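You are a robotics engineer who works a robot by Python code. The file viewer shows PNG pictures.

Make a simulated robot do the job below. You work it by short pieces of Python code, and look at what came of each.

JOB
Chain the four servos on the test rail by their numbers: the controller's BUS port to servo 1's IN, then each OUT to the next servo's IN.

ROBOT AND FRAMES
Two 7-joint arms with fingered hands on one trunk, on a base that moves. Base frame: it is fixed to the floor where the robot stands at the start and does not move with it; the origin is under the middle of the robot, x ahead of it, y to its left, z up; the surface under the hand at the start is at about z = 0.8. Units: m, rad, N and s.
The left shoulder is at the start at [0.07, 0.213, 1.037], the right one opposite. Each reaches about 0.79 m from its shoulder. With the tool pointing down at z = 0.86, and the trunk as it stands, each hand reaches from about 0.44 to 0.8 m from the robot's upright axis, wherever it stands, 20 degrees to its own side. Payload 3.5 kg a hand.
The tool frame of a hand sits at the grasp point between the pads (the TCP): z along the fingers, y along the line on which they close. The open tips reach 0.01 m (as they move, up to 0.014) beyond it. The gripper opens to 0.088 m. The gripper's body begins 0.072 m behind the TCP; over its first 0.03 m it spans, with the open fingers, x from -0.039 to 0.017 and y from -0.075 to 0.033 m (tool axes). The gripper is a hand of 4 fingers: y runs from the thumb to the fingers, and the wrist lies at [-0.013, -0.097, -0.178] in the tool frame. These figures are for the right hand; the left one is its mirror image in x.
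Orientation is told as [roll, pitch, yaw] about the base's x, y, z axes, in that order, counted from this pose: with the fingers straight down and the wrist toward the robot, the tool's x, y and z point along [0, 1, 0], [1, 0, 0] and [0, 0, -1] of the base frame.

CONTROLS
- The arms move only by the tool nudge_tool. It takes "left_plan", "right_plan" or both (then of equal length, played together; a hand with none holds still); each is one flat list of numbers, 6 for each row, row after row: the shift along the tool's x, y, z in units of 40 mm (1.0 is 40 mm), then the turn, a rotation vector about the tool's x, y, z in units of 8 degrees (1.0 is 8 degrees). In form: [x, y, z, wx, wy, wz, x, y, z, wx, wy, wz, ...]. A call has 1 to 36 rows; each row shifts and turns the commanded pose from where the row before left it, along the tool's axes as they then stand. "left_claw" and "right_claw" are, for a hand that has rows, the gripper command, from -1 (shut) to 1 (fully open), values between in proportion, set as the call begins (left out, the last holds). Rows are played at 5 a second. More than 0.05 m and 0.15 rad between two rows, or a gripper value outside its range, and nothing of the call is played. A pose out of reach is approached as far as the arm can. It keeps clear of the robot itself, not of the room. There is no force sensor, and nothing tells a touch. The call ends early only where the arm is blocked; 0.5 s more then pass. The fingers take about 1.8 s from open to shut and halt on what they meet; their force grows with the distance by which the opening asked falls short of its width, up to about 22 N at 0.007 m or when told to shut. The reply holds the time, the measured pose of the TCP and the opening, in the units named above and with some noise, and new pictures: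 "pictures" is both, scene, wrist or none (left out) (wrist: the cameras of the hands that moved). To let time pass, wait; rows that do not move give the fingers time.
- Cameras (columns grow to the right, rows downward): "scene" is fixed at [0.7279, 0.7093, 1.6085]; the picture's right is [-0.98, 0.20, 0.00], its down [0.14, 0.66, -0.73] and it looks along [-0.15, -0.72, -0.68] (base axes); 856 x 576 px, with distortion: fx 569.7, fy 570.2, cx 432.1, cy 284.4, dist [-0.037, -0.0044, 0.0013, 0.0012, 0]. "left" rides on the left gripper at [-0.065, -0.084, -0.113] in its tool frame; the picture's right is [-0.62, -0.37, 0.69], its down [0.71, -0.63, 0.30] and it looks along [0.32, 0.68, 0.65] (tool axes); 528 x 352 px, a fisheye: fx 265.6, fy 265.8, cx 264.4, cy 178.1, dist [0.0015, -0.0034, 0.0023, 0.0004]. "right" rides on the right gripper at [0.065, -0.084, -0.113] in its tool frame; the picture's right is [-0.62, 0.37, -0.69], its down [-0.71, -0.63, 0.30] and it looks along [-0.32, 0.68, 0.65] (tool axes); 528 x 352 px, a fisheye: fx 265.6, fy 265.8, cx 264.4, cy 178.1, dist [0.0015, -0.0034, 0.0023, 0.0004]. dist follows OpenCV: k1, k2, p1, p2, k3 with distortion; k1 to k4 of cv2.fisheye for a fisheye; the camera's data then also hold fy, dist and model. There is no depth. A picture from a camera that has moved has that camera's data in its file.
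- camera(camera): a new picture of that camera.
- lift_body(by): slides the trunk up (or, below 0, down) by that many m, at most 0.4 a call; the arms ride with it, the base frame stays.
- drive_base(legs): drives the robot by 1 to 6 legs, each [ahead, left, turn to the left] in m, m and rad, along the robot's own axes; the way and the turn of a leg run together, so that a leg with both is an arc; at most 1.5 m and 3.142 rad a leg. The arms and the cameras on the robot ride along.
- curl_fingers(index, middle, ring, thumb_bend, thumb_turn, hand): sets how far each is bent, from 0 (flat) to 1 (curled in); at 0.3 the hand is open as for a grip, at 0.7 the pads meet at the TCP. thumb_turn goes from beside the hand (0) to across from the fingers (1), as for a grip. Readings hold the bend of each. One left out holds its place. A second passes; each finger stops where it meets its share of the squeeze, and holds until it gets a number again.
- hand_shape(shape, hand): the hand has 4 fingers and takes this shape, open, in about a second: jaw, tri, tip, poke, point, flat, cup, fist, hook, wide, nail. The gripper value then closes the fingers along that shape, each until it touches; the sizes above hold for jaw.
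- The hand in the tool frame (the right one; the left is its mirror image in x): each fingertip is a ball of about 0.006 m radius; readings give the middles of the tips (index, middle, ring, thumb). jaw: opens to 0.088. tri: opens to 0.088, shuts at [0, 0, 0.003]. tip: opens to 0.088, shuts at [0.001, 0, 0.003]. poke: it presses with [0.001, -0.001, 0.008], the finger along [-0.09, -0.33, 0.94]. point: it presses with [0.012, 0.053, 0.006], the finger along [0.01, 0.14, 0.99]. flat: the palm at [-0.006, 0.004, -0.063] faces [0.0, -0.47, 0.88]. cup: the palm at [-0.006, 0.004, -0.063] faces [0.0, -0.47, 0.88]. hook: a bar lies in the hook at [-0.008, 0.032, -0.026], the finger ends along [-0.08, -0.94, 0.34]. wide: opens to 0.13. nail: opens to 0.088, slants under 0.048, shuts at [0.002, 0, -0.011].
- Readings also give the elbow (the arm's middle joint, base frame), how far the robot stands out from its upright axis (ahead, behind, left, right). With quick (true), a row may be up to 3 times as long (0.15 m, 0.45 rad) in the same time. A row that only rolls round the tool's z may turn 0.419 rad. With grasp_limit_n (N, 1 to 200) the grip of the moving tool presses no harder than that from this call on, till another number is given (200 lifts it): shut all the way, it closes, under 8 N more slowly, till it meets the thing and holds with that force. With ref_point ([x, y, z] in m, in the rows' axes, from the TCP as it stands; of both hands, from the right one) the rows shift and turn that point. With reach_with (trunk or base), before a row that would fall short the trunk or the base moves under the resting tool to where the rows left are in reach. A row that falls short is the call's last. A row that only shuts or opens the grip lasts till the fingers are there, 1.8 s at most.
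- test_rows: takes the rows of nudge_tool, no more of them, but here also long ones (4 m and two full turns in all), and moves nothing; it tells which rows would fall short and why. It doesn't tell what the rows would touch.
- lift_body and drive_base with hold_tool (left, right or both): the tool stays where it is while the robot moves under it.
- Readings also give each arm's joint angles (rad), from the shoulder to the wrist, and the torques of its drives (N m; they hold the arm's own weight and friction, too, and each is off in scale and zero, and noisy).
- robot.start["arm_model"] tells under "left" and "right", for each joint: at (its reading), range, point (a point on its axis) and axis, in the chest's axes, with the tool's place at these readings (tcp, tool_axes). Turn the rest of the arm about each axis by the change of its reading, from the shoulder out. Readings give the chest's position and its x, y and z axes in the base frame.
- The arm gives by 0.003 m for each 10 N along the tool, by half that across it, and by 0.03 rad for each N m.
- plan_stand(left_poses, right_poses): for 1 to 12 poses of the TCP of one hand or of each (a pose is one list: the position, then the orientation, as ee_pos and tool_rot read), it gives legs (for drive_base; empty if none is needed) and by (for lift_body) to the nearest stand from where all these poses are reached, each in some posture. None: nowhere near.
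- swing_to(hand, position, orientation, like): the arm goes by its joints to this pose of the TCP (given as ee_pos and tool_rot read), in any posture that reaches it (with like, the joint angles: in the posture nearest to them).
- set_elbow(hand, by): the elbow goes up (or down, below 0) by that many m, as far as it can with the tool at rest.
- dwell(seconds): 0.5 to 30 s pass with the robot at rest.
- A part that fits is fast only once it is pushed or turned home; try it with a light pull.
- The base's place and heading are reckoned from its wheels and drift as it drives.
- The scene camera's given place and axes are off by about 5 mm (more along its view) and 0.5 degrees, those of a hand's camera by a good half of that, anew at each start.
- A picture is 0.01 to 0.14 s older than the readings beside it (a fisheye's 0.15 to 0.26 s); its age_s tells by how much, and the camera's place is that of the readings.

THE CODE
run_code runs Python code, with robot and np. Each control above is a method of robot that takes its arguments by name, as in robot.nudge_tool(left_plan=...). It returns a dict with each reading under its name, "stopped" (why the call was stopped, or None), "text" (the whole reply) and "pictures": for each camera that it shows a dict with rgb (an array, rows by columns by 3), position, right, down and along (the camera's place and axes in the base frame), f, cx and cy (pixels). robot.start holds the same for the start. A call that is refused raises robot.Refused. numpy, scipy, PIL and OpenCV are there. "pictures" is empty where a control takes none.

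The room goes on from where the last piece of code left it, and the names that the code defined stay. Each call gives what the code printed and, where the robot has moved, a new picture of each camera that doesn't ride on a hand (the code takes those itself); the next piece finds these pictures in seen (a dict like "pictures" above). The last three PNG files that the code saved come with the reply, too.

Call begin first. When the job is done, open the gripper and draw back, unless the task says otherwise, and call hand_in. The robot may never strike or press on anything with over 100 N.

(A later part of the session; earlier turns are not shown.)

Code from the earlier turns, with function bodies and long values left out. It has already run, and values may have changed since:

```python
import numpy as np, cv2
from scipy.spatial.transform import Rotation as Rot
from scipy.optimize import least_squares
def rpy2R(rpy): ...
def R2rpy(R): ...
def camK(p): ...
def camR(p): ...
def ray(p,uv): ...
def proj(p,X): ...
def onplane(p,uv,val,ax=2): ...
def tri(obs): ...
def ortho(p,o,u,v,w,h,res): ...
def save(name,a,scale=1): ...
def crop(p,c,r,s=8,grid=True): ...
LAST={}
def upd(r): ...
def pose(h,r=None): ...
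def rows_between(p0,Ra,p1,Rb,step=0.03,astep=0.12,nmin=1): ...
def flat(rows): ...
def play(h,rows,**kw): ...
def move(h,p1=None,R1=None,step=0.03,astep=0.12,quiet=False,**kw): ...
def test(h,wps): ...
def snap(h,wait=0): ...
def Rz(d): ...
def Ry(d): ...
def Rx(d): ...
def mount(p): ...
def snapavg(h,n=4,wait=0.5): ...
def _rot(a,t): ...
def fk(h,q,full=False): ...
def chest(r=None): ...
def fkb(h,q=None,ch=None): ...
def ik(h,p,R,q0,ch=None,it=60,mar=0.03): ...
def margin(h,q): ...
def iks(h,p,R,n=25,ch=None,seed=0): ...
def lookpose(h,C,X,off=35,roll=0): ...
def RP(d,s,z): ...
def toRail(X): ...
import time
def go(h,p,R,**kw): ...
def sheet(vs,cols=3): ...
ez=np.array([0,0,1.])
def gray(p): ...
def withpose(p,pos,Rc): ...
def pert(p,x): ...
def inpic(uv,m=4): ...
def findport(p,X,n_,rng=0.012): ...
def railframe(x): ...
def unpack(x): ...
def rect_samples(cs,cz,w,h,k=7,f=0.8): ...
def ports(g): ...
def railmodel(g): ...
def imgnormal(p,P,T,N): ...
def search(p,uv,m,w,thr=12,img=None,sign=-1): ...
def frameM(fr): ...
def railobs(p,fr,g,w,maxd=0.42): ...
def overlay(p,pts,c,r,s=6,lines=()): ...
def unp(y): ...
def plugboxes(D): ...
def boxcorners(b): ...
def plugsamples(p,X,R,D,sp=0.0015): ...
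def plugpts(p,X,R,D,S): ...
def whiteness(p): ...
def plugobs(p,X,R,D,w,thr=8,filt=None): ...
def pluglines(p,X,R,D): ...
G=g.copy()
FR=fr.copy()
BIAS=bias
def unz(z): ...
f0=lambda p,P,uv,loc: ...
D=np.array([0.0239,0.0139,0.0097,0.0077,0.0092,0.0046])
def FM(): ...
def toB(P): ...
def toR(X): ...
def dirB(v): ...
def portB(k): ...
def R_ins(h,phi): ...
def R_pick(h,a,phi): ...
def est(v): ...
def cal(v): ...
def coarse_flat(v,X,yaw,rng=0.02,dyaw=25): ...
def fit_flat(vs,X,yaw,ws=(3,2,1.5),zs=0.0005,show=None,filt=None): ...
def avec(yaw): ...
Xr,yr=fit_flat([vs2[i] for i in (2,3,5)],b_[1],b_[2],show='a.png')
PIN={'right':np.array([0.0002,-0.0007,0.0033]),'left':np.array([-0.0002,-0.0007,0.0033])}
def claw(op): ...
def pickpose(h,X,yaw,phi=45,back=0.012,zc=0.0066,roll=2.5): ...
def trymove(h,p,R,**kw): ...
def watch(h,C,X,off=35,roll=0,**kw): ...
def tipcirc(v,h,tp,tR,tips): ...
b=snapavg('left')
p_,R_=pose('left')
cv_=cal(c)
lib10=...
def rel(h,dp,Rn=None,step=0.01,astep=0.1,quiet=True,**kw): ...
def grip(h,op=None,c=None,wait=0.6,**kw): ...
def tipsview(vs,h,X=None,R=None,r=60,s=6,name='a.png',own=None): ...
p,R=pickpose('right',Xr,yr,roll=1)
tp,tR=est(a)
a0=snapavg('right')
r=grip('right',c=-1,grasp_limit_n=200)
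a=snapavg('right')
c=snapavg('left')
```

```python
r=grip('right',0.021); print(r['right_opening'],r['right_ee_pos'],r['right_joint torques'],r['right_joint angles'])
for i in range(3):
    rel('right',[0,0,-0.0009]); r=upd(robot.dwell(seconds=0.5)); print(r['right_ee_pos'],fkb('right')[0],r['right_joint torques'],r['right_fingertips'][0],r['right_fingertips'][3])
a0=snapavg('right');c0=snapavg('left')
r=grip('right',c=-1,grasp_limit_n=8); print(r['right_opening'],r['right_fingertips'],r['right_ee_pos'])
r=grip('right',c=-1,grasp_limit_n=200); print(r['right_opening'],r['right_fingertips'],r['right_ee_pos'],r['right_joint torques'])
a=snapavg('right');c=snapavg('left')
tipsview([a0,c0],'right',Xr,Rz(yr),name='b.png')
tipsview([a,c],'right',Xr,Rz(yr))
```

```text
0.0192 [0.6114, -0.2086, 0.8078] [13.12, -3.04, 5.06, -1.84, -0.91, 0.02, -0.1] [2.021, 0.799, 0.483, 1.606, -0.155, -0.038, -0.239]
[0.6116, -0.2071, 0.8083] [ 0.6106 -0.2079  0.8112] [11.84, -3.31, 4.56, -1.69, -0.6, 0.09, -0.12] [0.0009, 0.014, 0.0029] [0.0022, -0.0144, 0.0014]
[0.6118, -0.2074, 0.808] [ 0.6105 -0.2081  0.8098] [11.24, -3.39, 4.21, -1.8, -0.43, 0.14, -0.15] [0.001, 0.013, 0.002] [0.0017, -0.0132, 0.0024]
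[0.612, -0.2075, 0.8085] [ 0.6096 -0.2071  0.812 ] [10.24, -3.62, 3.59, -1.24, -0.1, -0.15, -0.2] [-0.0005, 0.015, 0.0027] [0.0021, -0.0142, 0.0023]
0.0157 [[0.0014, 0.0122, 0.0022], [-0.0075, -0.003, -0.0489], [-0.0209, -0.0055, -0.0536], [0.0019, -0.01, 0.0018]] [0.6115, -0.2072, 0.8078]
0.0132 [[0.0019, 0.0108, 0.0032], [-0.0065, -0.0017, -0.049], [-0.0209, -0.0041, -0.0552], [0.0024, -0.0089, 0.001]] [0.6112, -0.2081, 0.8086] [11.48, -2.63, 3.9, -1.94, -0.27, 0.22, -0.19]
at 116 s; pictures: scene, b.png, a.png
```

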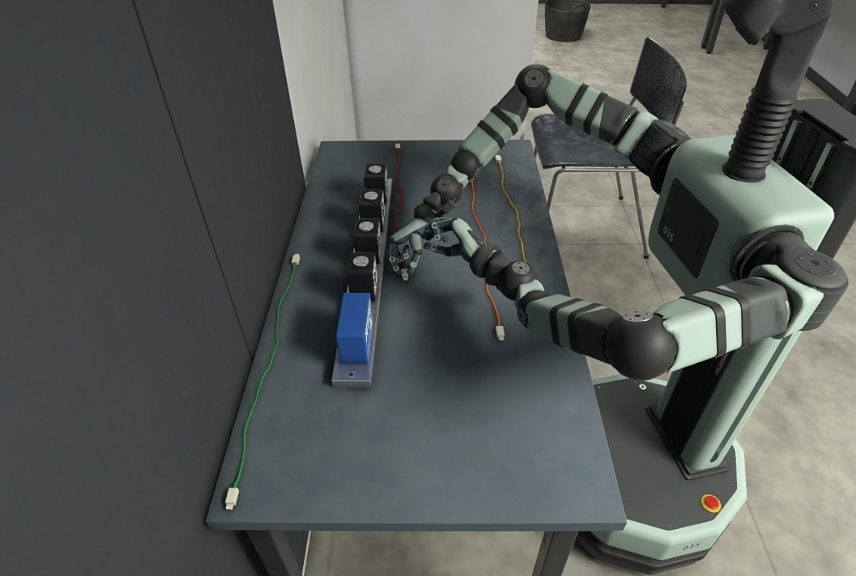

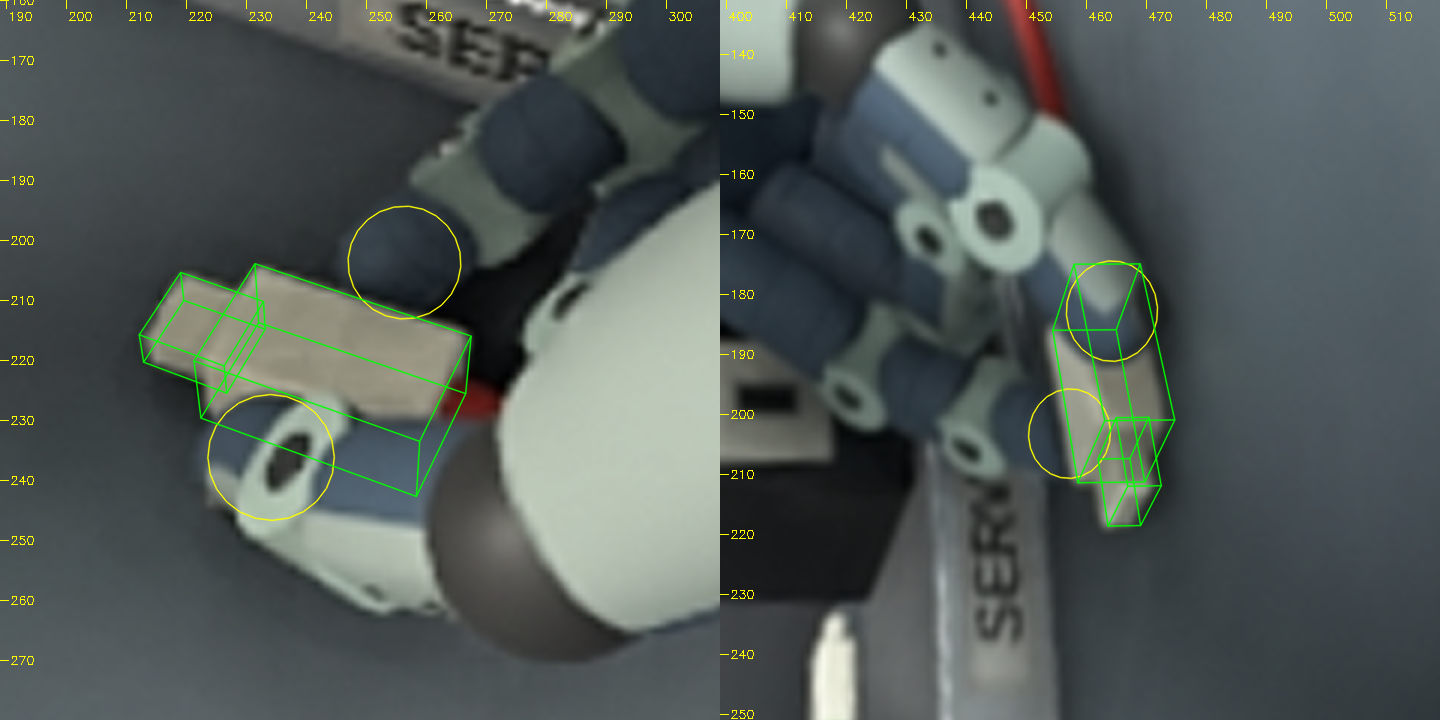

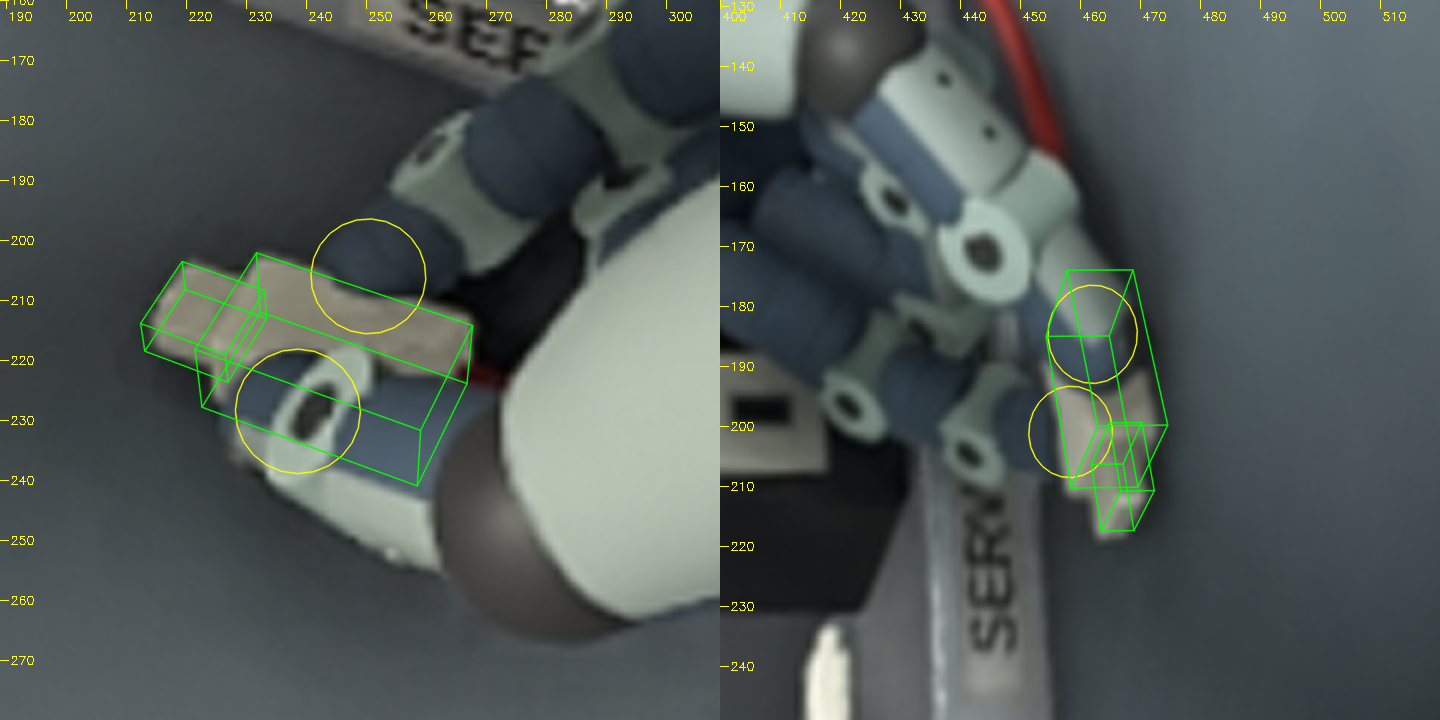

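```python
r=rel('right',[0,0,0.04],step=0.008); r=upd(robot.dwell(seconds=0.5)); print(r['right_opening'],r['right_fingertips'],r['right_ee_pos'])
a=snapavg('right');c=snapavg('left')
tipsview([a,c],'right')
save('b.png',c['rgb'],2)
```

```text
0.015 [[-0.0003, 0.0124, 0.0019], [-0.0074, -0.001, -0.0489], [-0.0209, -0.0041, -0.0552], [0.0014, -0.0099, 0.002]] [0.6125, -0.2074, 0.8467]
at 119 s; pictures: scene, a.png, b.png
```

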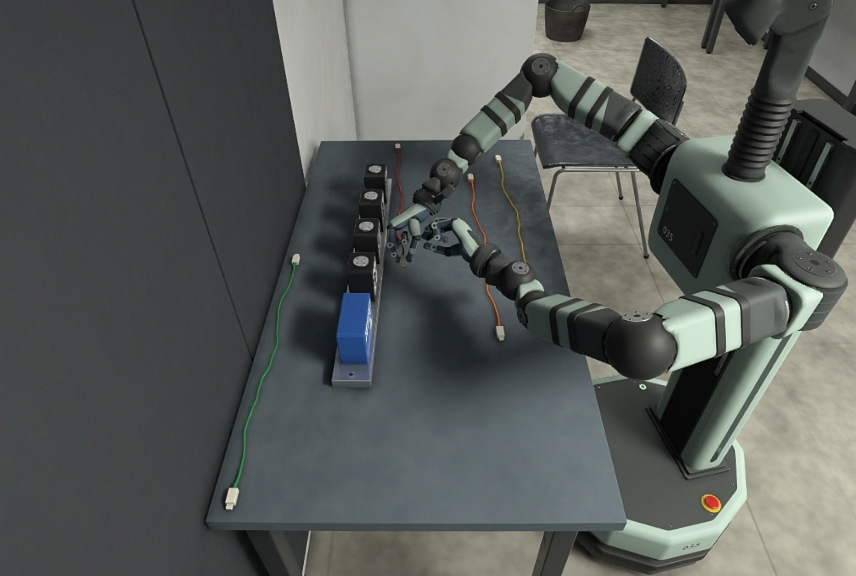

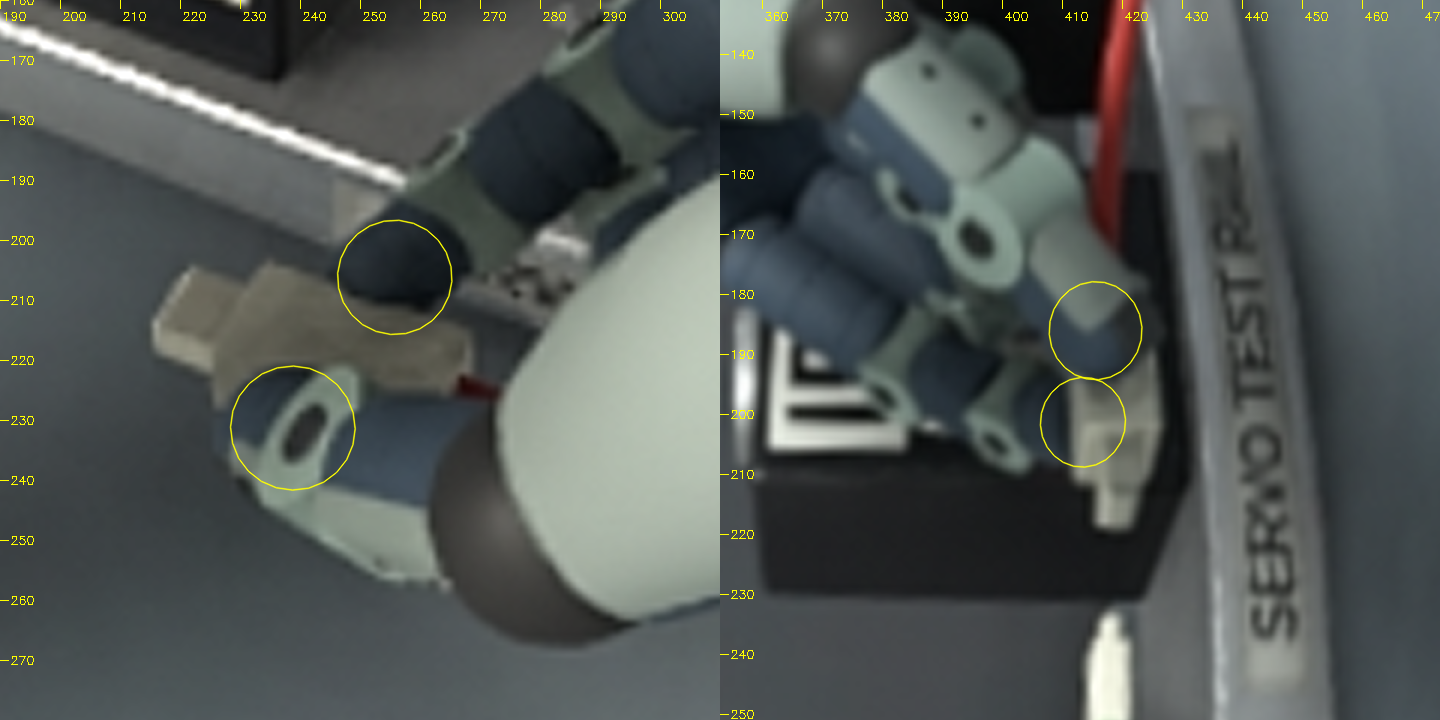

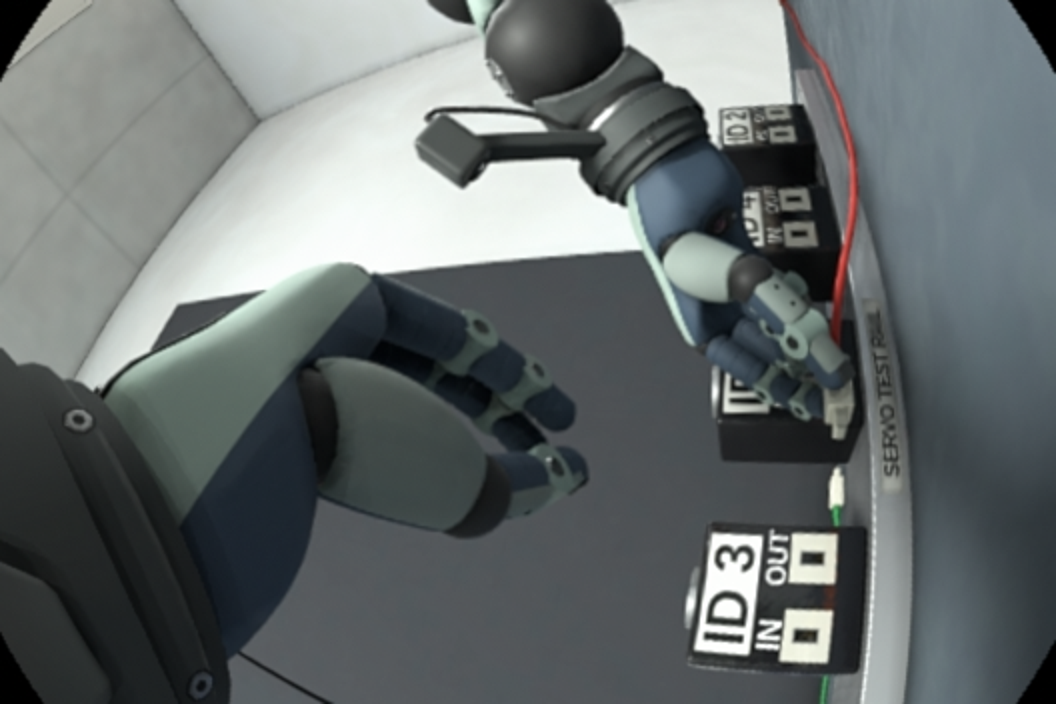

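```python
rel('left',dirB([-0.03,0.12,0.08]),step=0.03)
watch('left',[-0.13,0.36,0.98],[-0.05,0.1,0.85],25)
Rp=pose('right')[1]
trymove('right',toB([-0.11,-0.06,0.87]),Rz(8)@Rp,step=0.015)
trymove('right',toB([-0.2,0.09,0.88]),Rz(15)@Rp,step=0.015)
a=snapavg('right');save('a.png',a['rgb'],2)
Ri=R_ins('right',45)
trymove('right',toB([-0.12,0.098,0.88]),Ri,step=0.015,astep=0.08)
a=snapavg('right');c=snapavg('left')
save('b.png',np.hstack([a['rgb'],c['rgb']]),1.5)
tipsview([a,c],'right',name='c.png')
print(LAST['right_joint angles'],LAST['right_fingertips'])
```

```text
observer tcp [-0.0585  0.2226  0.9718]
NOT MOVED: left hand would fall short: row 3 (row 3: the arm is stretched; short by 0.009 m and 0.035 rad; no clear posture reaches the last pose from here; it does with the base 0.1 m ahead and 0.0 to the left; it does with the tool turned by [0.384, -0.14, 0.332] rad about the base axes; with reach_with the robot looks for a place from which the rows are in reach)
left fingertips at the last pose, as now bent (base frame): [[0.664, 0.091, 0.968], [0.674, 0.088, 0.976], [0.675, 0.125, 1.014], [0.678, 0.102, 0.967]]
right at [ 0.564  -0.1658  0.8713] err mm [-0.   2.   1.3] deg [ 0.2 -0.  -0.3] open 0.0159 t 122.2
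right at [ 0.506  -0.0045  0.8787] err mm [-1.  -2.1 -1.3] deg [-0.   0.1 -0.2] open 0.0159 t 126.0
right at [ 0.5877 -0.0108  0.8812] err mm [0.7 0.3 1.2] deg [-0.  -0.2  0.2] open 0.0155 t 133.2
[1.902, 0.513, 1.096, 1.925, 0.501, 0.485, 2.243] [[-0.0001, 0.0125, 0.0024], [-0.0074, -0.001, -0.0489], [-0.0209, -0.0041, -0.0552], [0.0011, -0.0085, 0.0022]]
at 134 s; pictures: scene, a.png, b.png, c.png
```

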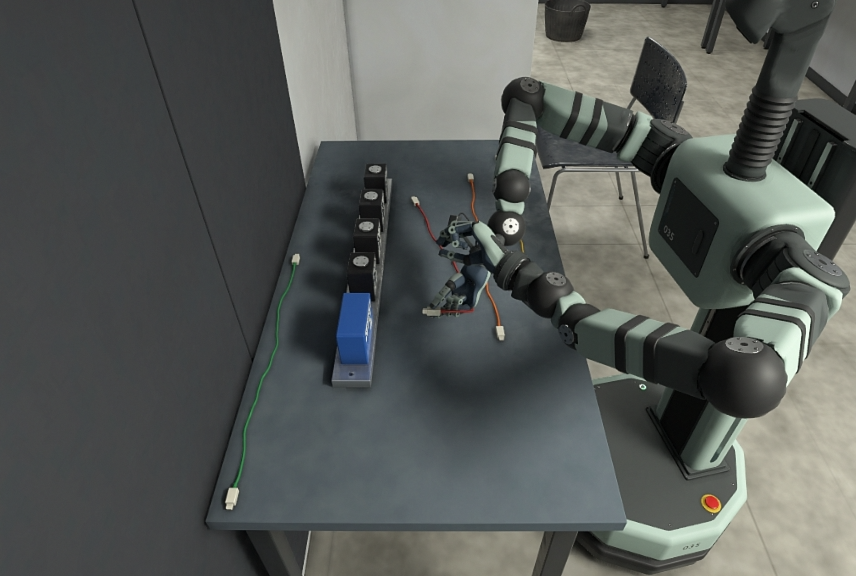

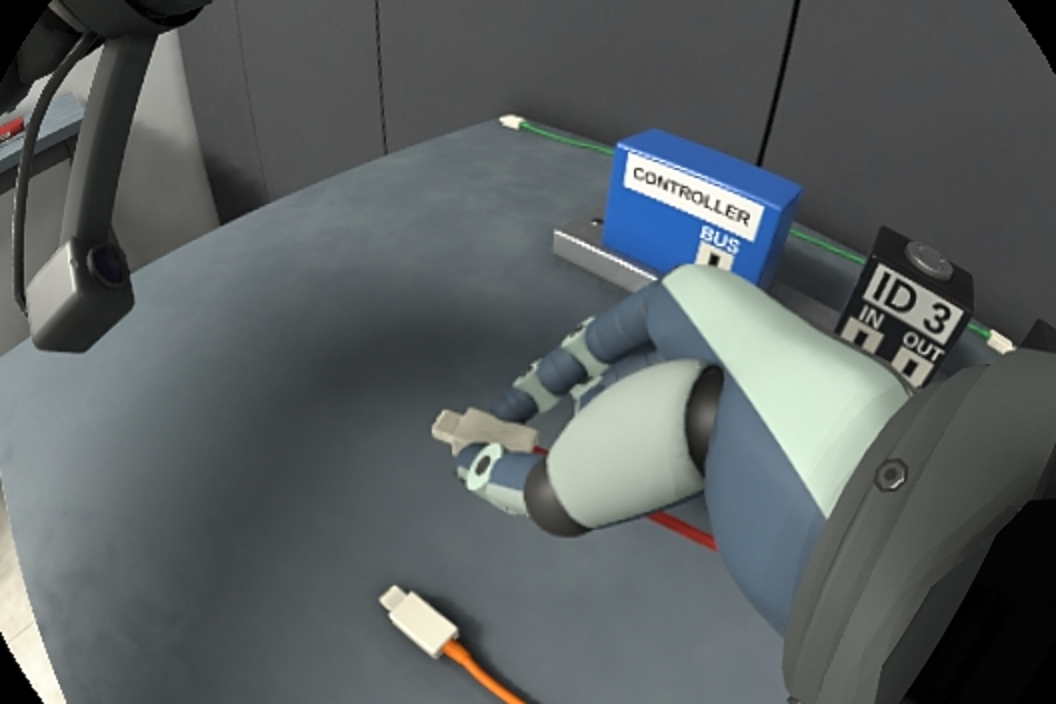

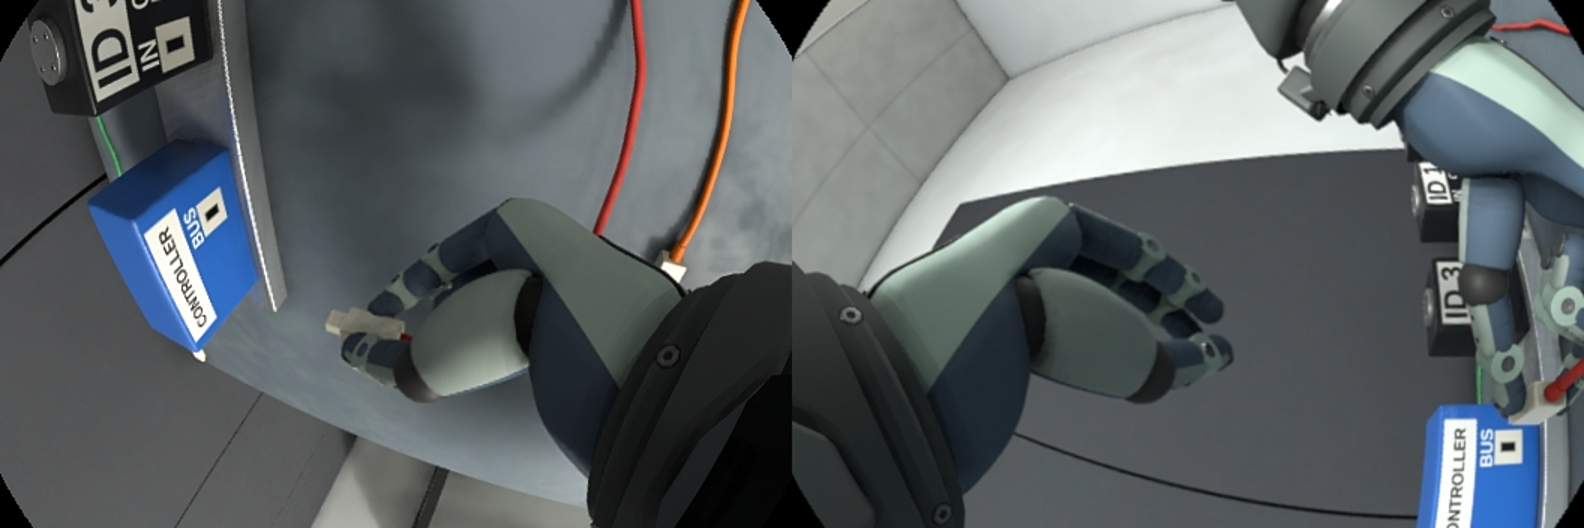

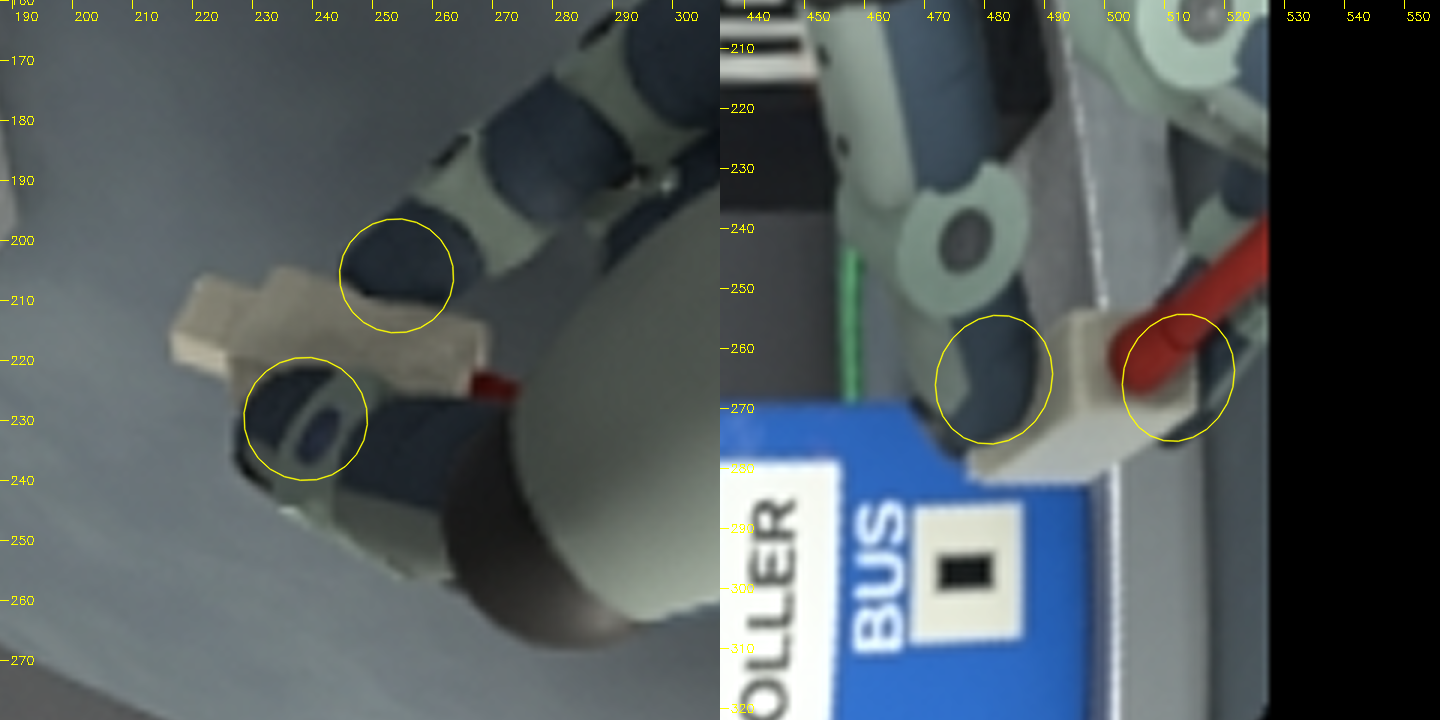

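```python
lib11=r'''
SPH=np.array([[0,0,0,.016],[0.006,0.026,-0.025,.012],[-0.02,0.018,-0.035,.017],[0,-0.025,-0.015,.011],[0.003,-0.04,-0.04,.013],[0,-0.04,-0.075,.02],[-0.01,0.003,-0.072,.03],[-0.012,-0.035,-0.1,.032],[-0.013,-0.06,-0.13,.042],[-0.013,-0.097,-0.178,.046],[0.07,-0.092,-0.12,.023],[0.04,-0.085,-0.135,.015]])
def handsph(h,p,R):
    c=SPH[:,:3]*([1,1,1] if h=='right' else [-1,1,1]); return np.c_[c@R.T+p,SPH[:,3]]
def armsph(h,q,ch=None):
    c,C=ch or chest(); p,R,pts,ax=fk(h,q,True); pts=pts@C.T+c
    a=[np.r_[pts[3]+(pts[4]-pts[3])*t,0.05] for t in np.linspace(0,1,5)]+[np.r_[pts[5],0.04]]
    return np.vstack([handsph(h,c+C@p,C@R),a])
WALL=0.21
def envclear(S):
    P=toR(S[:,:3]); r=S[:,3]; out=[]
    for lo,hi in [([0,-0.395,0.8],[0.05,0.178,0.901]),([-0.012,-0.45,0.7],[0.062,0.22,0.822]),([-0.41,-0.69,0.7],[0.21,0.46,0.8]),([WALL,-3,0],[1,3,3])]:
        out.append(np.linalg.norm(np.maximum(np.maximum(np.array(lo)-P,P-np.array(hi)),0),axis=1)-r)
    return np.min(out)
def sphclear(A,B): return np.min(np.linalg.norm(A[:,None,:3]-B[None,:,:3],axis=2)-A[:,None,3]-B[None,:,3])
def other(h): return 'left' if h=='right' else 'right'
def ikpath(h,wps,q0=None,ch=None,oth=None):
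    """follow straight tool lines; gives end q, worst error, joint margin, clearance to room and other arm"""
    q=np.array(LAST[h+'_joint angles'] if q0 is None else q0); p0,Ra=fkb(h,q,ch); e=0; m=9; ce=9; co=9
    O=armsph(other(h),LAST[other(h)+'_joint angles']) if oth is None else oth
    for p1,R1 in wps:
        rv=Rot.from_matrix(Ra.T@R1).as_rotvec(); N=int(max(1,np.linalg.norm(p1-p0)/0.03,np.linalg.norm(rv)/0.15))
        for t in np.arange(1,N+1)/N:
            q,ee=ik(h,p0+(p1-p0)*t,Ra@Rot.from_rotvec(rv*t).as_matrix(),q,ch); e=max(e,ee); m=min(m,margin(h,q))
            S=armsph(h,q,ch); ce=min(ce,envclear(S)); co=min(co,sphclear(S,O))
        p0,Ra=p1,R1
    return q,e,m,ce,co
def find_watch(h,X,oth,az=(40,55,70),el=(25,35,45),dist=(0.12,0.14),offs=(25,33,40),rolls=(-40,-20,0,20,40),top=5,q0=None,ch=None):
    """X in rail coords; az measured from the face normal toward the hand's own side"""
    sg=1 if h=='left' else -1; out=[]; q0=LAST[h+'_joint angles'] if q0 is None else q0
    for a in az:
     for e in el:
      for d in dist:
        C=np.array(X)+d*np.array([-np.cos(np.radians(a))*np.cos(np.radians(e)),sg*np.sin(np.radians(a))*np.cos(np.radians(e)),np.sin(np.radians(e))])
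        for o in offs:
         for ro in rolls:
            p,R=lookpose(h,toB(C),toB(X),o,ro); S=handsph(h,p,R)
            ce,co=envclear(S),sphclear(S,oth)
            if ce<0.018 or co<0.025: continue
            q,er=ik(h,p,R,q0,ch,it=30)
            if er>1e-3 or q[3]<0.45: continue
            S=armsph(h,q,ch); ce,co=envclear(S),sphclear(S,oth)
            if ce<0.018 or co<0.025: continue
            out.append((min(margin(h,q),0.3)-3*d+0.002*a+3*min(co,0.04)-0.001*abs(ro)-0.002*abs(e-35),(a,e,d,o,ro),p,R,q,ce,co))
    out.sort(key=lambda t:-t[0])
    for t in out[:top]: print(t[1],toR(t[2]).round(3),t[4].round(2),round(t[5],3),round(t[6],3))
    return out
class Halt(Exception): pass
def trymove(h,p,R,check=True,minc=0.004,**kw):
    p=np.array(p,float); t=test(h,[(p,R)])
    if not t.startswith('every'): raise Halt('NOT MOVED: '+t)
    if check:
        q,e,m,ce,co=ikpath(h,[(p,R)])
        if ce<minc or co<0.008: raise Halt('NOT MOVED: clearance room %.3f other arm %.3f'%(ce,co))
    return move(h,p,R,**kw)
'''
open('lib11.py','w').write(lib11); exec(lib11)
print('now',sphclear(armsph('left',LAST['left_joint angles']),armsph('right',LAST['right_joint angles'])))
pi_=portB('BUS')-dirB([0.014,0,0])
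qi,_=ik('right',pi_,Ri,LAST['right_joint angles']); print(qi,envclear(armsph('right',qi)))
qj,_=ik('right',pi_-dirB([0.03,0,0]),Ri,qi)
oth=np.vstack([armsph('right',qi),armsph('right',qj)])
t0=time.time();ow=find_watch('left',[-0.01,0.098,0.846],oth,top=10);print(len(ow),time.time()-t0)
```

```text
now 0.06515322834348808
[1.7441 0.4154 1.0628 1.4262 0.3267 0.2028 2.0168] -0.0019916521499763317
(40, 25, 0.14, 40, 0) [0.025 0.105 0.938] [ 1.62  0.24  1.09  0.83 -0.39 -0.41 -1.98] 0.02 0.058
(40, 35, 0.14, 40, 20) [0.017 0.068 0.936] [ 1.72  0.11  0.99  0.75 -0.24 -0.58 -2.18] 0.019 0.047
(40, 25, 0.14, 40, 20) [0.005 0.079 0.942] [ 1.69  0.24  1.01  0.93 -0.4  -0.44 -2.26] 0.025 0.043
3 0.32791924476623535
at 134 s; pictures: none, as the robot has not moved
```

```python
trymove('right',toB([-0.05,0.098,0.848]),Ri,step=0.012)
_,_,p,R,q,_,_=ow[2]
print(ikpath('left',[(p+dirB([-0.02,0.03,0.05]),R),(p,R)]))
trymove('left',p+dirB([-0.02,0.03,0.05]),R)
trymove('left',p,R)
a=snapavg('right');c=snapavg('left')
save('b.png',np.hstack([a['rgb'],c['rgb']]),1.5)
tipsview([a,c],'right',name='c.png')
```

```text
right at [ 0.6569 -0.0273  0.8469] err mm [ 1.5 -1.7 -1.1] deg [-0.1 -0.1 -0.2] open 0.0155 t 136.2
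(array([ 1.685 ,  0.2448,  1.0255,  0.9418, -0.394 , -0.4397, -2.2742]), np.float64(0.00010392091432230992), np.float64(0.6462647046271206), np.float64(0.02463397684683223), np.float64(0.05546787314364904))
left at [ 0.6908 -0.0219  0.9892] err mm [-0.7  0.6 -2.4] deg [ 0.2  0.2 -0.1] open 0.0061 t 137.8
left at [ 0.704  -0.0575  0.943 ] err mm [-0.9 -1.5  1.4] deg [ 0.1 -0.2 -0.1] open 0.0061 t 139.2
at 143 s; pictures: scene, b.png, c.png
```

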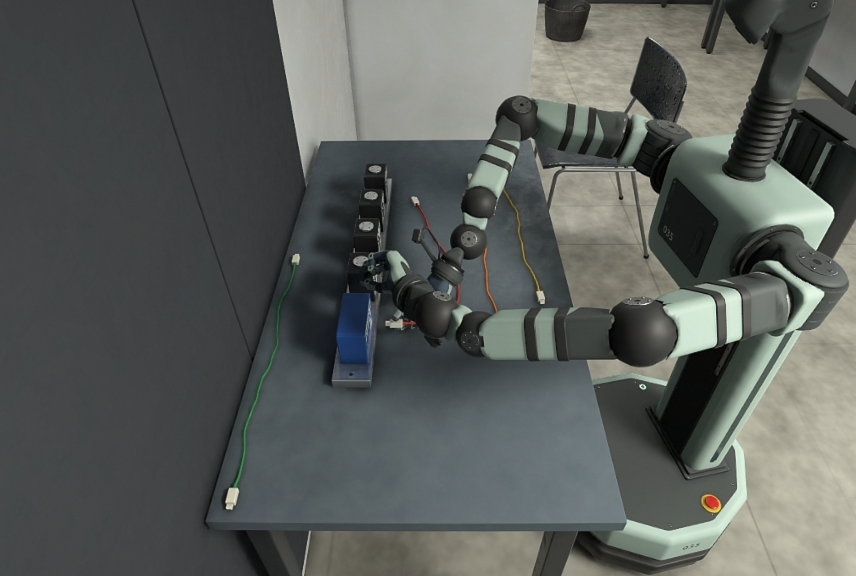

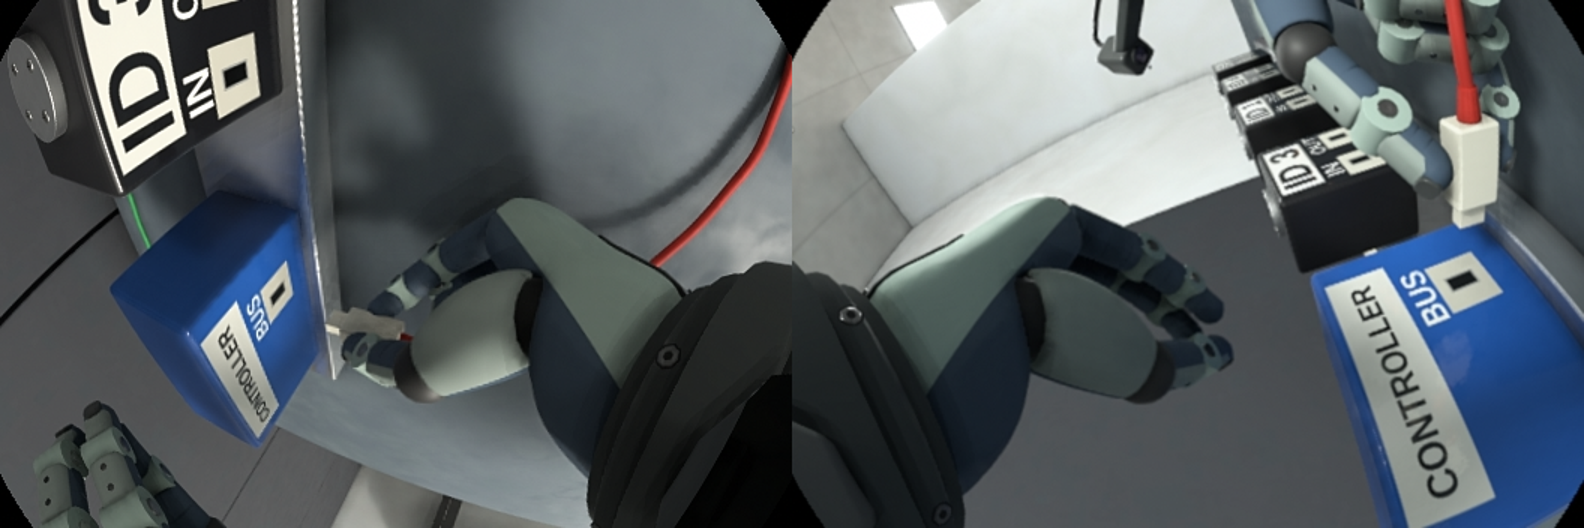

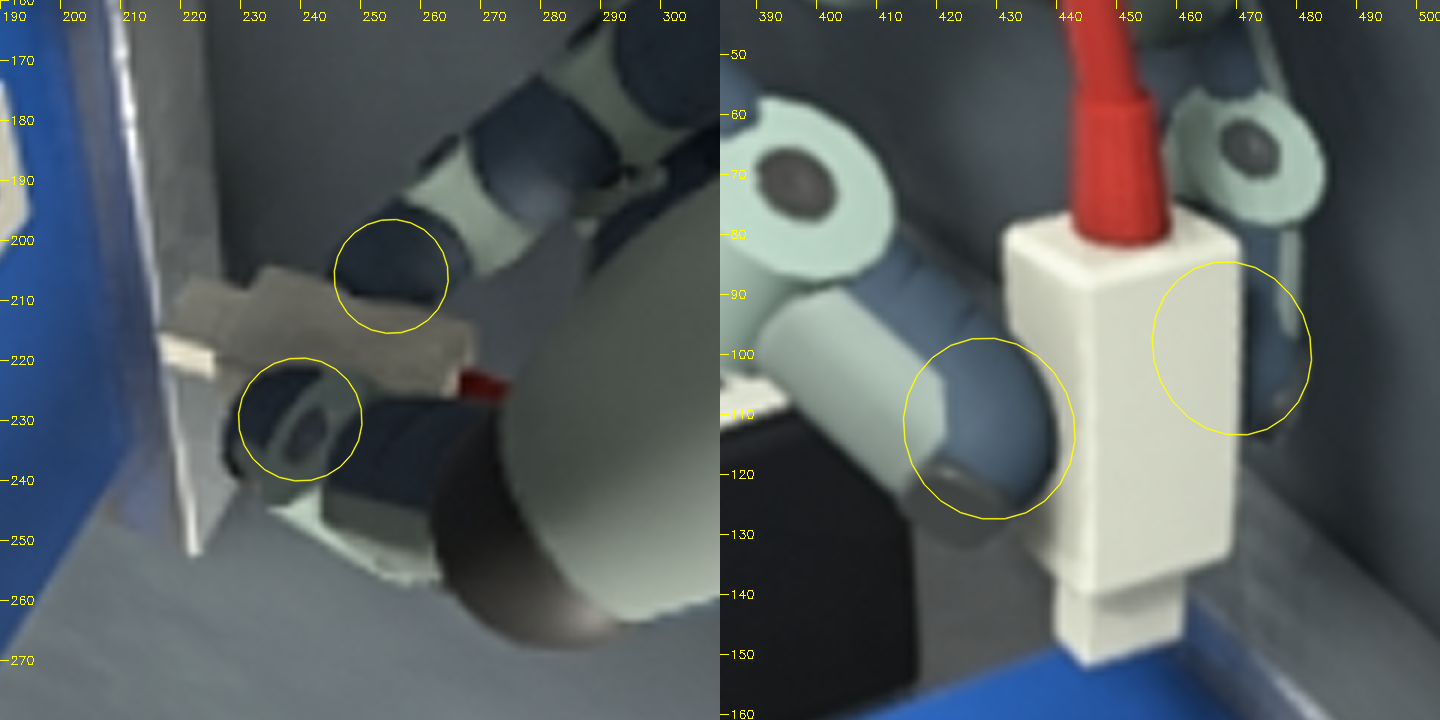

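```python
lib12=r'''
def locate(v,ws=(3,1.5),sp=0.7,sr=0.1,maxd=0.3):
    c=cal(v); x=np.zeros(6); o,M=frameM(FR); P=railmodel(G)[0]@M.T+o
    for w in ws:
        idx,e,m=railobs(pert(c,x),FR,G,w,maxd)
        if len(idx)<5: return c,x,0,0
        def res(x):
            r=(np.sum((proj(pert(c,x),P[idx])-e)*m,1)+BIAS[v['cam']])/0.35
            return np.r_[r/(1+r**2)**.4,x/[sp,sp,sp,sr,sr,sr]]
        sol=least_squares(res,x,max_nfev=20); x=sol.x
    return pert(c,x),x,len(idx),np.median(abs(sol.fun[:-6]))*.35*1.48
def occfilt(h,tp,tR,tips):
    mx=np.array([1,1,1] if h=='right' else [-1,1,1]); t=np.array(tips[3]); i=np.array(tips[0])
    S=[np.r_[t+mx*np.array(o),r] for o,r in [((0,-0.001,0.0005),0.0078),((0,-0.006,-0.006),0.0078),((0.0,-0.013,-0.015),0.0088),((0,-0.019,-0.027),0.008),((0,-0.026,-0.04),0.011),((0,-0.028,-0.055),0.014)]]
    S+=[np.r_[i+mx*np.array(o),r] for o,r in [((0,0.001,0),0.006),((0,0.006,-0.008),0.006),((0,0.012,-0.016),0.007)]]
    S=np.array(S); C=S[:,:3]@tR.T+tp
    def f(p,P,uv,loc):
        d=P-p['position']; L=np.linalg.norm(d,axis=1); d=d/L[:,None]; c=C-p['position']
        tt=np.minimum(d@c.T,L[:,None]); dist=np.linalg.norm(d[:,None,:]*tt[...,None]-c[None],axis=2)
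        return (dist>S[:,3]+0.0004).all(1)&inpic(uv,5)
    return f
def R_plug_ins(h):
    M=FM()[1]; return np.array([M[:,0],ez,np.cross(M[:,0],ez)]).T
def fit_plug(vs,X,R,filt=None,ws=(4,3,2,1.5),prior=(3,6),thr=6):
    z=np.zeros(6)
    def un(z): return X+z[:3]*1e-3,Rot.from_rotvec(np.radians(z[3:])).as_matrix()@R
    for w in ws:
        OB=[plugobs(v,*un(z),D,w,thr=thr,filt=filt) for v in vs]
        def res(z):
            Xz,Rz_=un(z)
            r=np.concatenate([(np.sum((proj(v,plugpts(v,Xz,Rz_,D,S)[0])-e)*m,1)+0.1)/(0.3+0.1*w) for v,(S,e,m) in zip(vs,OB) if len(S)])
            return np.r_[r/(1+r**2)**.38,z[:3]/prior[0],z[3:]/prior[1]]
        sol=least_squares(res,z,max_nfev=20); z=sol.x
    return un(z)+(OB,np.median(abs(sol.fun[:-6]))*.45*1.48)
INH={}
def gauge(h,port,show='g.png',ws=(4,3,2,1.5),views=None,init=None,r=48,quiet=False):
    a,c=views or (snapavg(h,3,0.5),snapavg(other(h),3,0))
    (ca,xa,na,ra),(cc,xc,nc,rc)=locate(a),locate(c)
    tp,tR=est(a); tp=tp+(ca['position']-cal(a)['position'])
    X0,R0_=init or (tp+tR@INH[h][0],tR@INH[h][1])
    X,R,OB,rs=fit_plug([ca,cc],X0,R0_,occfilt(h,tp,tR,a['tips']),ws)
    INH[h]=(tR.T@(X-tp),tR.T@R)
    M=FM()[1]; P=portB(port); tip=(X+R[:,0]*D[3]-P)@M; Rt=R_plug_ins(h)
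    if R[2,1]<0: Rt=Rt@Rx(180)
    rv=np.degrees(Rot.from_matrix(R@Rt.T).as_rotvec())@M
    if not quiet: print('tip d,s,z mm',np.round(tip*1e3,2),'front',np.round((X-P)@M*1e3,2),'roll,pitch,yaw',rv.round(1),'| n',[len(o[0]) for o in OB],'res %.2f'%rs,'| loc',na,'%.2f'%ra,nc,'%.2f'%rc,'| inhand',np.round(INH[h][0]*1e3,1),'tq',LAST[h+'_joint torques'])
    if show:
        ims=[]
        hole=P+np.array([[0,1,1],[0,1,-1],[0,-1,-1],[0,-1,1],[0,1,1]])*[0,G[10]/2,G[11]/2]@M.T
        for v,ob in zip([ca,cc],OB):
            hq=proj(v,hole)
            ims.append(overlay(v,[(ob[1],(255,0,0))],proj(v,X*0.7+P*0.3-0.004*R[:,0]),r,7,[(pluglines(v,X,R,D),(0,255,0)),(list(zip(hq[:-1],hq[1:])),(255,255,0))]))
        save(show,np.hstack(ims))
    return dict(X=X,R=R,tip=tip,rv=rv,tp=tp,tR=tR,Rt=Rt,views=(a,c),cams=(ca,cc),front=(X-P)@M,res=rs)
'''
open('lib12.py','w').write(lib12); exec(lib12)
tp,tR=est(a)
Rn=R_plug_ins('right'); X0=tp+tR@PIN['right']+0.012*Rn[:,0]+dirB([0,0.003,0])
gg=gauge('right','BUS',views=(a,c),init=(X0,Rn),ws=(6,5,4,3,2,1.5))
```

```text
tip d,s,z mm [-27.28   2.53   1.64] front [-34.97   2.32   1.4 ] roll,pitch,yaw [ 2.1 -1.8  1.6] | n [29, 45] res 0.20 | loc 129 0.09 153 0.14 | inhand [ 5.8  2.  13.9] tq [15.28, 0.12, 6.65, -1.32, -0.98, 0.23, -0.09]
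at 143 s; pictures: g.png
```

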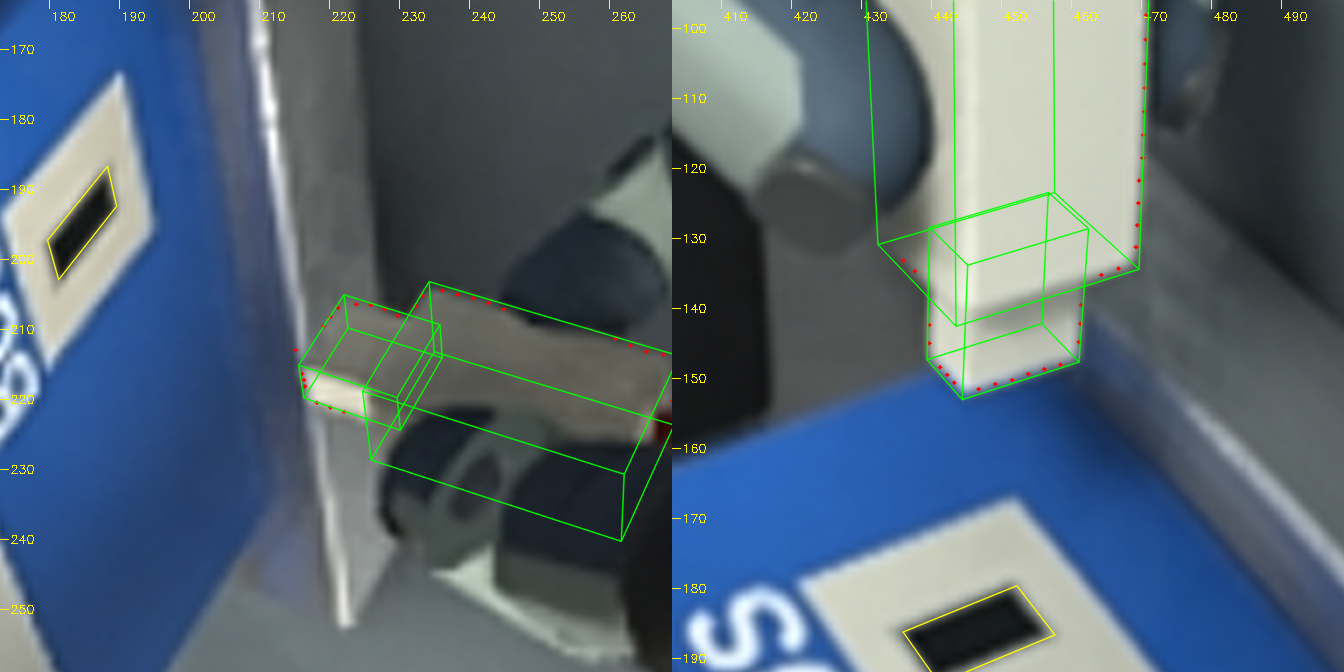

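```python
lib13=r'''
def correct(h,gg,dto,rot=True,step=0.004,ds=0,dz=0):
    M=FM()[1]; Q=Rot.from_rotvec(-np.radians(M@gg['rv'])).as_matrix() if rot else np.eye(3)
    tipB=gg['X']+gg['R'][:,0]*D[3]; tgt=tipB+M@(np.array([dto,ds,dz])-gg['tip'])
    newp=tgt+Q@(gg['tp']-tipB)
    return rel(h,newp-gg['tp'],Q@pose(h)[1],step=step,astep=0.02)
'''
open('lib13.py','w').write(lib13); exec(lib13)
correct('right',gg,-0.012)
gg=gauge('right','BUS',show='a.png')
correct('right',gg,-0.005)
gg=gauge('right','BUS',show='b.png',ws=(2.5,2,1.5))
```

```text
tip d,s,z mm [-12.46   1.54  -0.89] front [-20.16   1.48  -0.9 ] roll,pitch,yaw [ 0.6 -0.1  0.4] | n [29, 45] res 0.19 | loc 129 0.09 135 0.14 | inhand [ 6.1  2.  14.1] tq [15.64, 0.51, 6.52, -1.58, -0.96, 0.26, -0.08]
tip d,s,z mm [-5.2  -0.59 -0.18] front [-12.9   -0.62  -0.16] roll,pitch,yaw [-1.2  0.1  0.3] | n [19, 43] res 0.18 | loc 133 0.10 114 0.12 | inhand [ 5.6  1.9 14.1] tq [15.68, -0.1, 6.47, -1.68, -0.94, 0.26, -0.08]
at 149 s; pictures: scene, a.png, b.png
```

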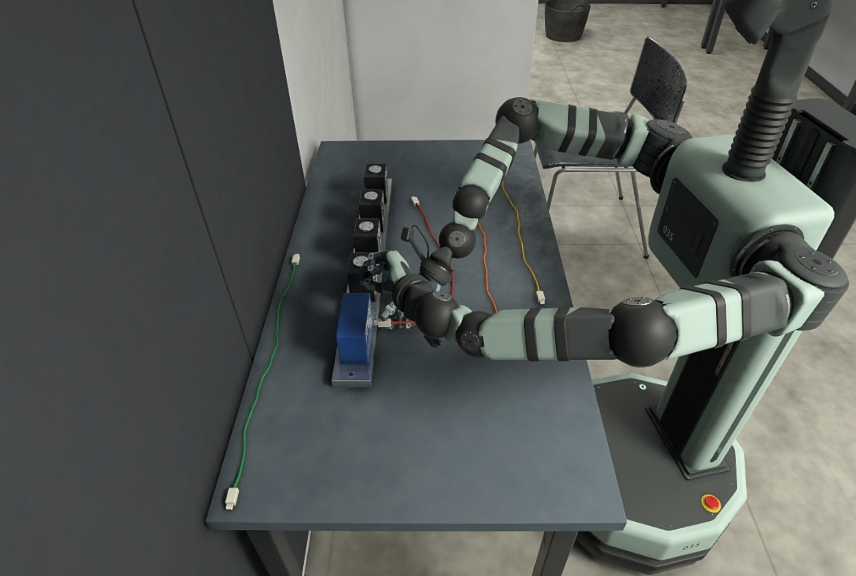

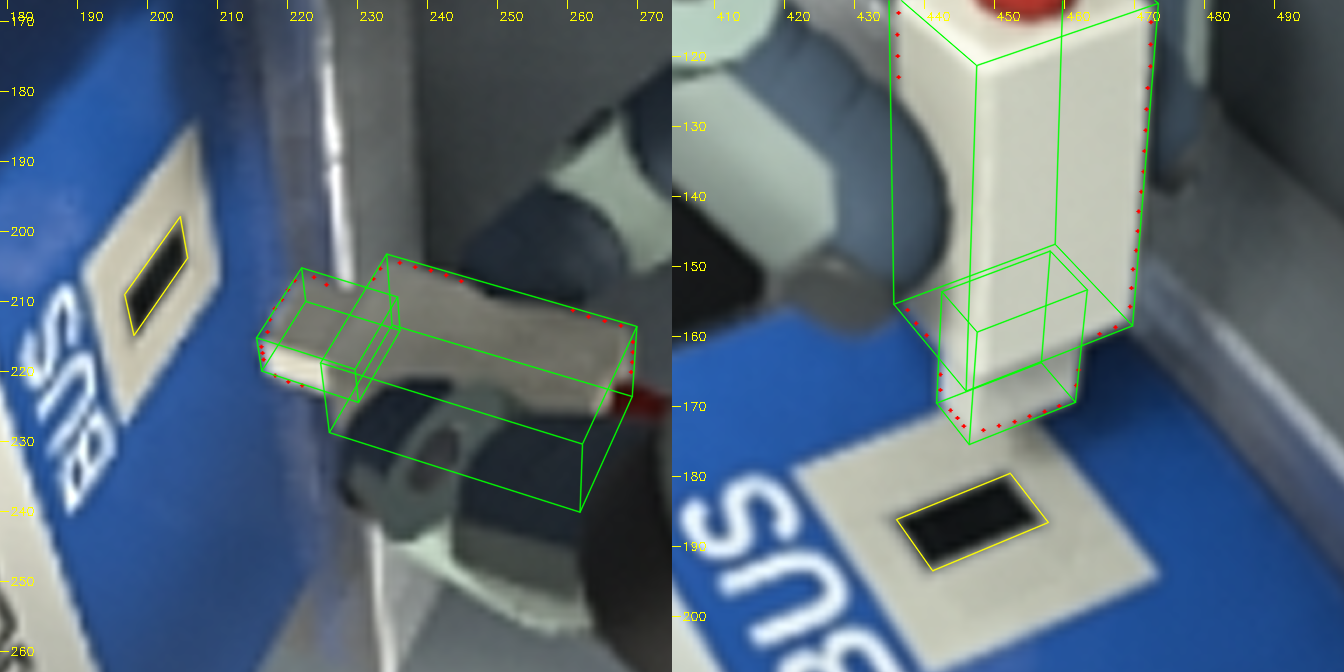

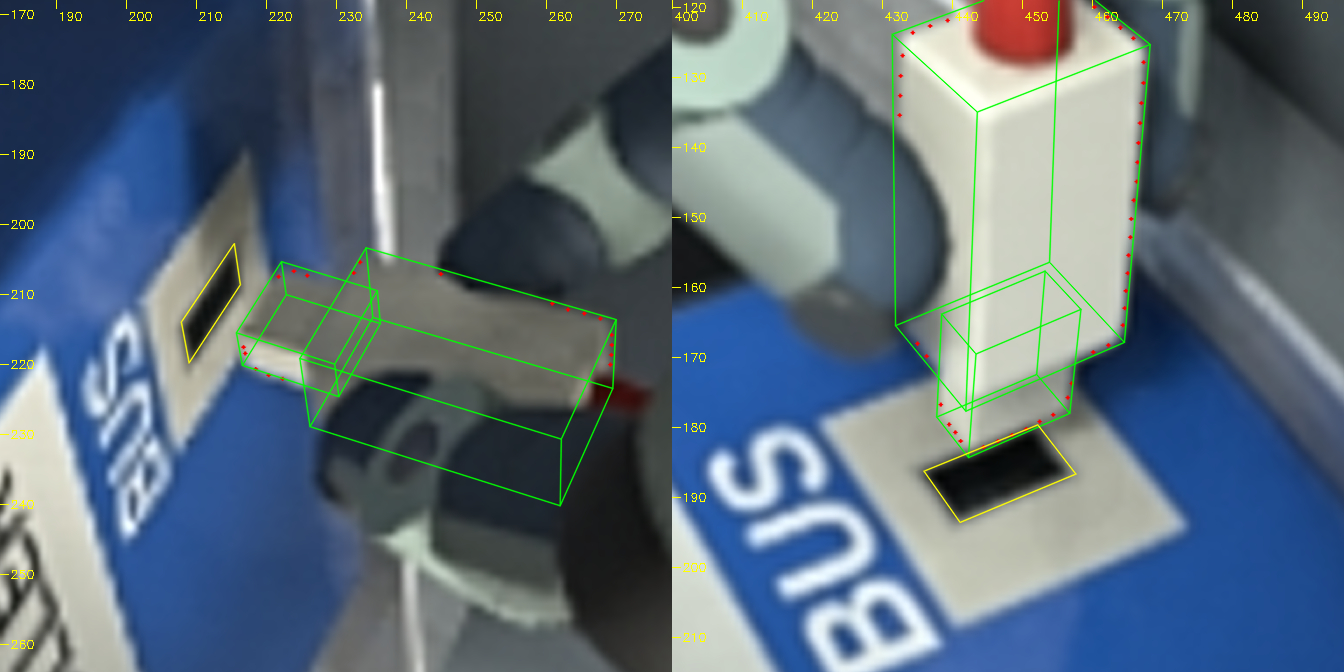

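```python
correct('right',gg,-0.002,rot=False,step=0.002)
gg=gauge('right','BUS',show='a.png',ws=(2,1.5,1.2))
```

```text
tip d,s,z mm [-2.41 -0.45  0.11] front [-10.11  -0.49   0.05] roll,pitch,yaw [-0.6 -0.4  0.3] | n [27, 43] res 0.20 | loc 129 0.14 107 0.11 | inhand [ 5.7  1.7 14. ] tq [15.97, 0.25, 6.43, -1.61, -0.93, 0.26, -0.09]
at 150 s; pictures: scene, a.png
```

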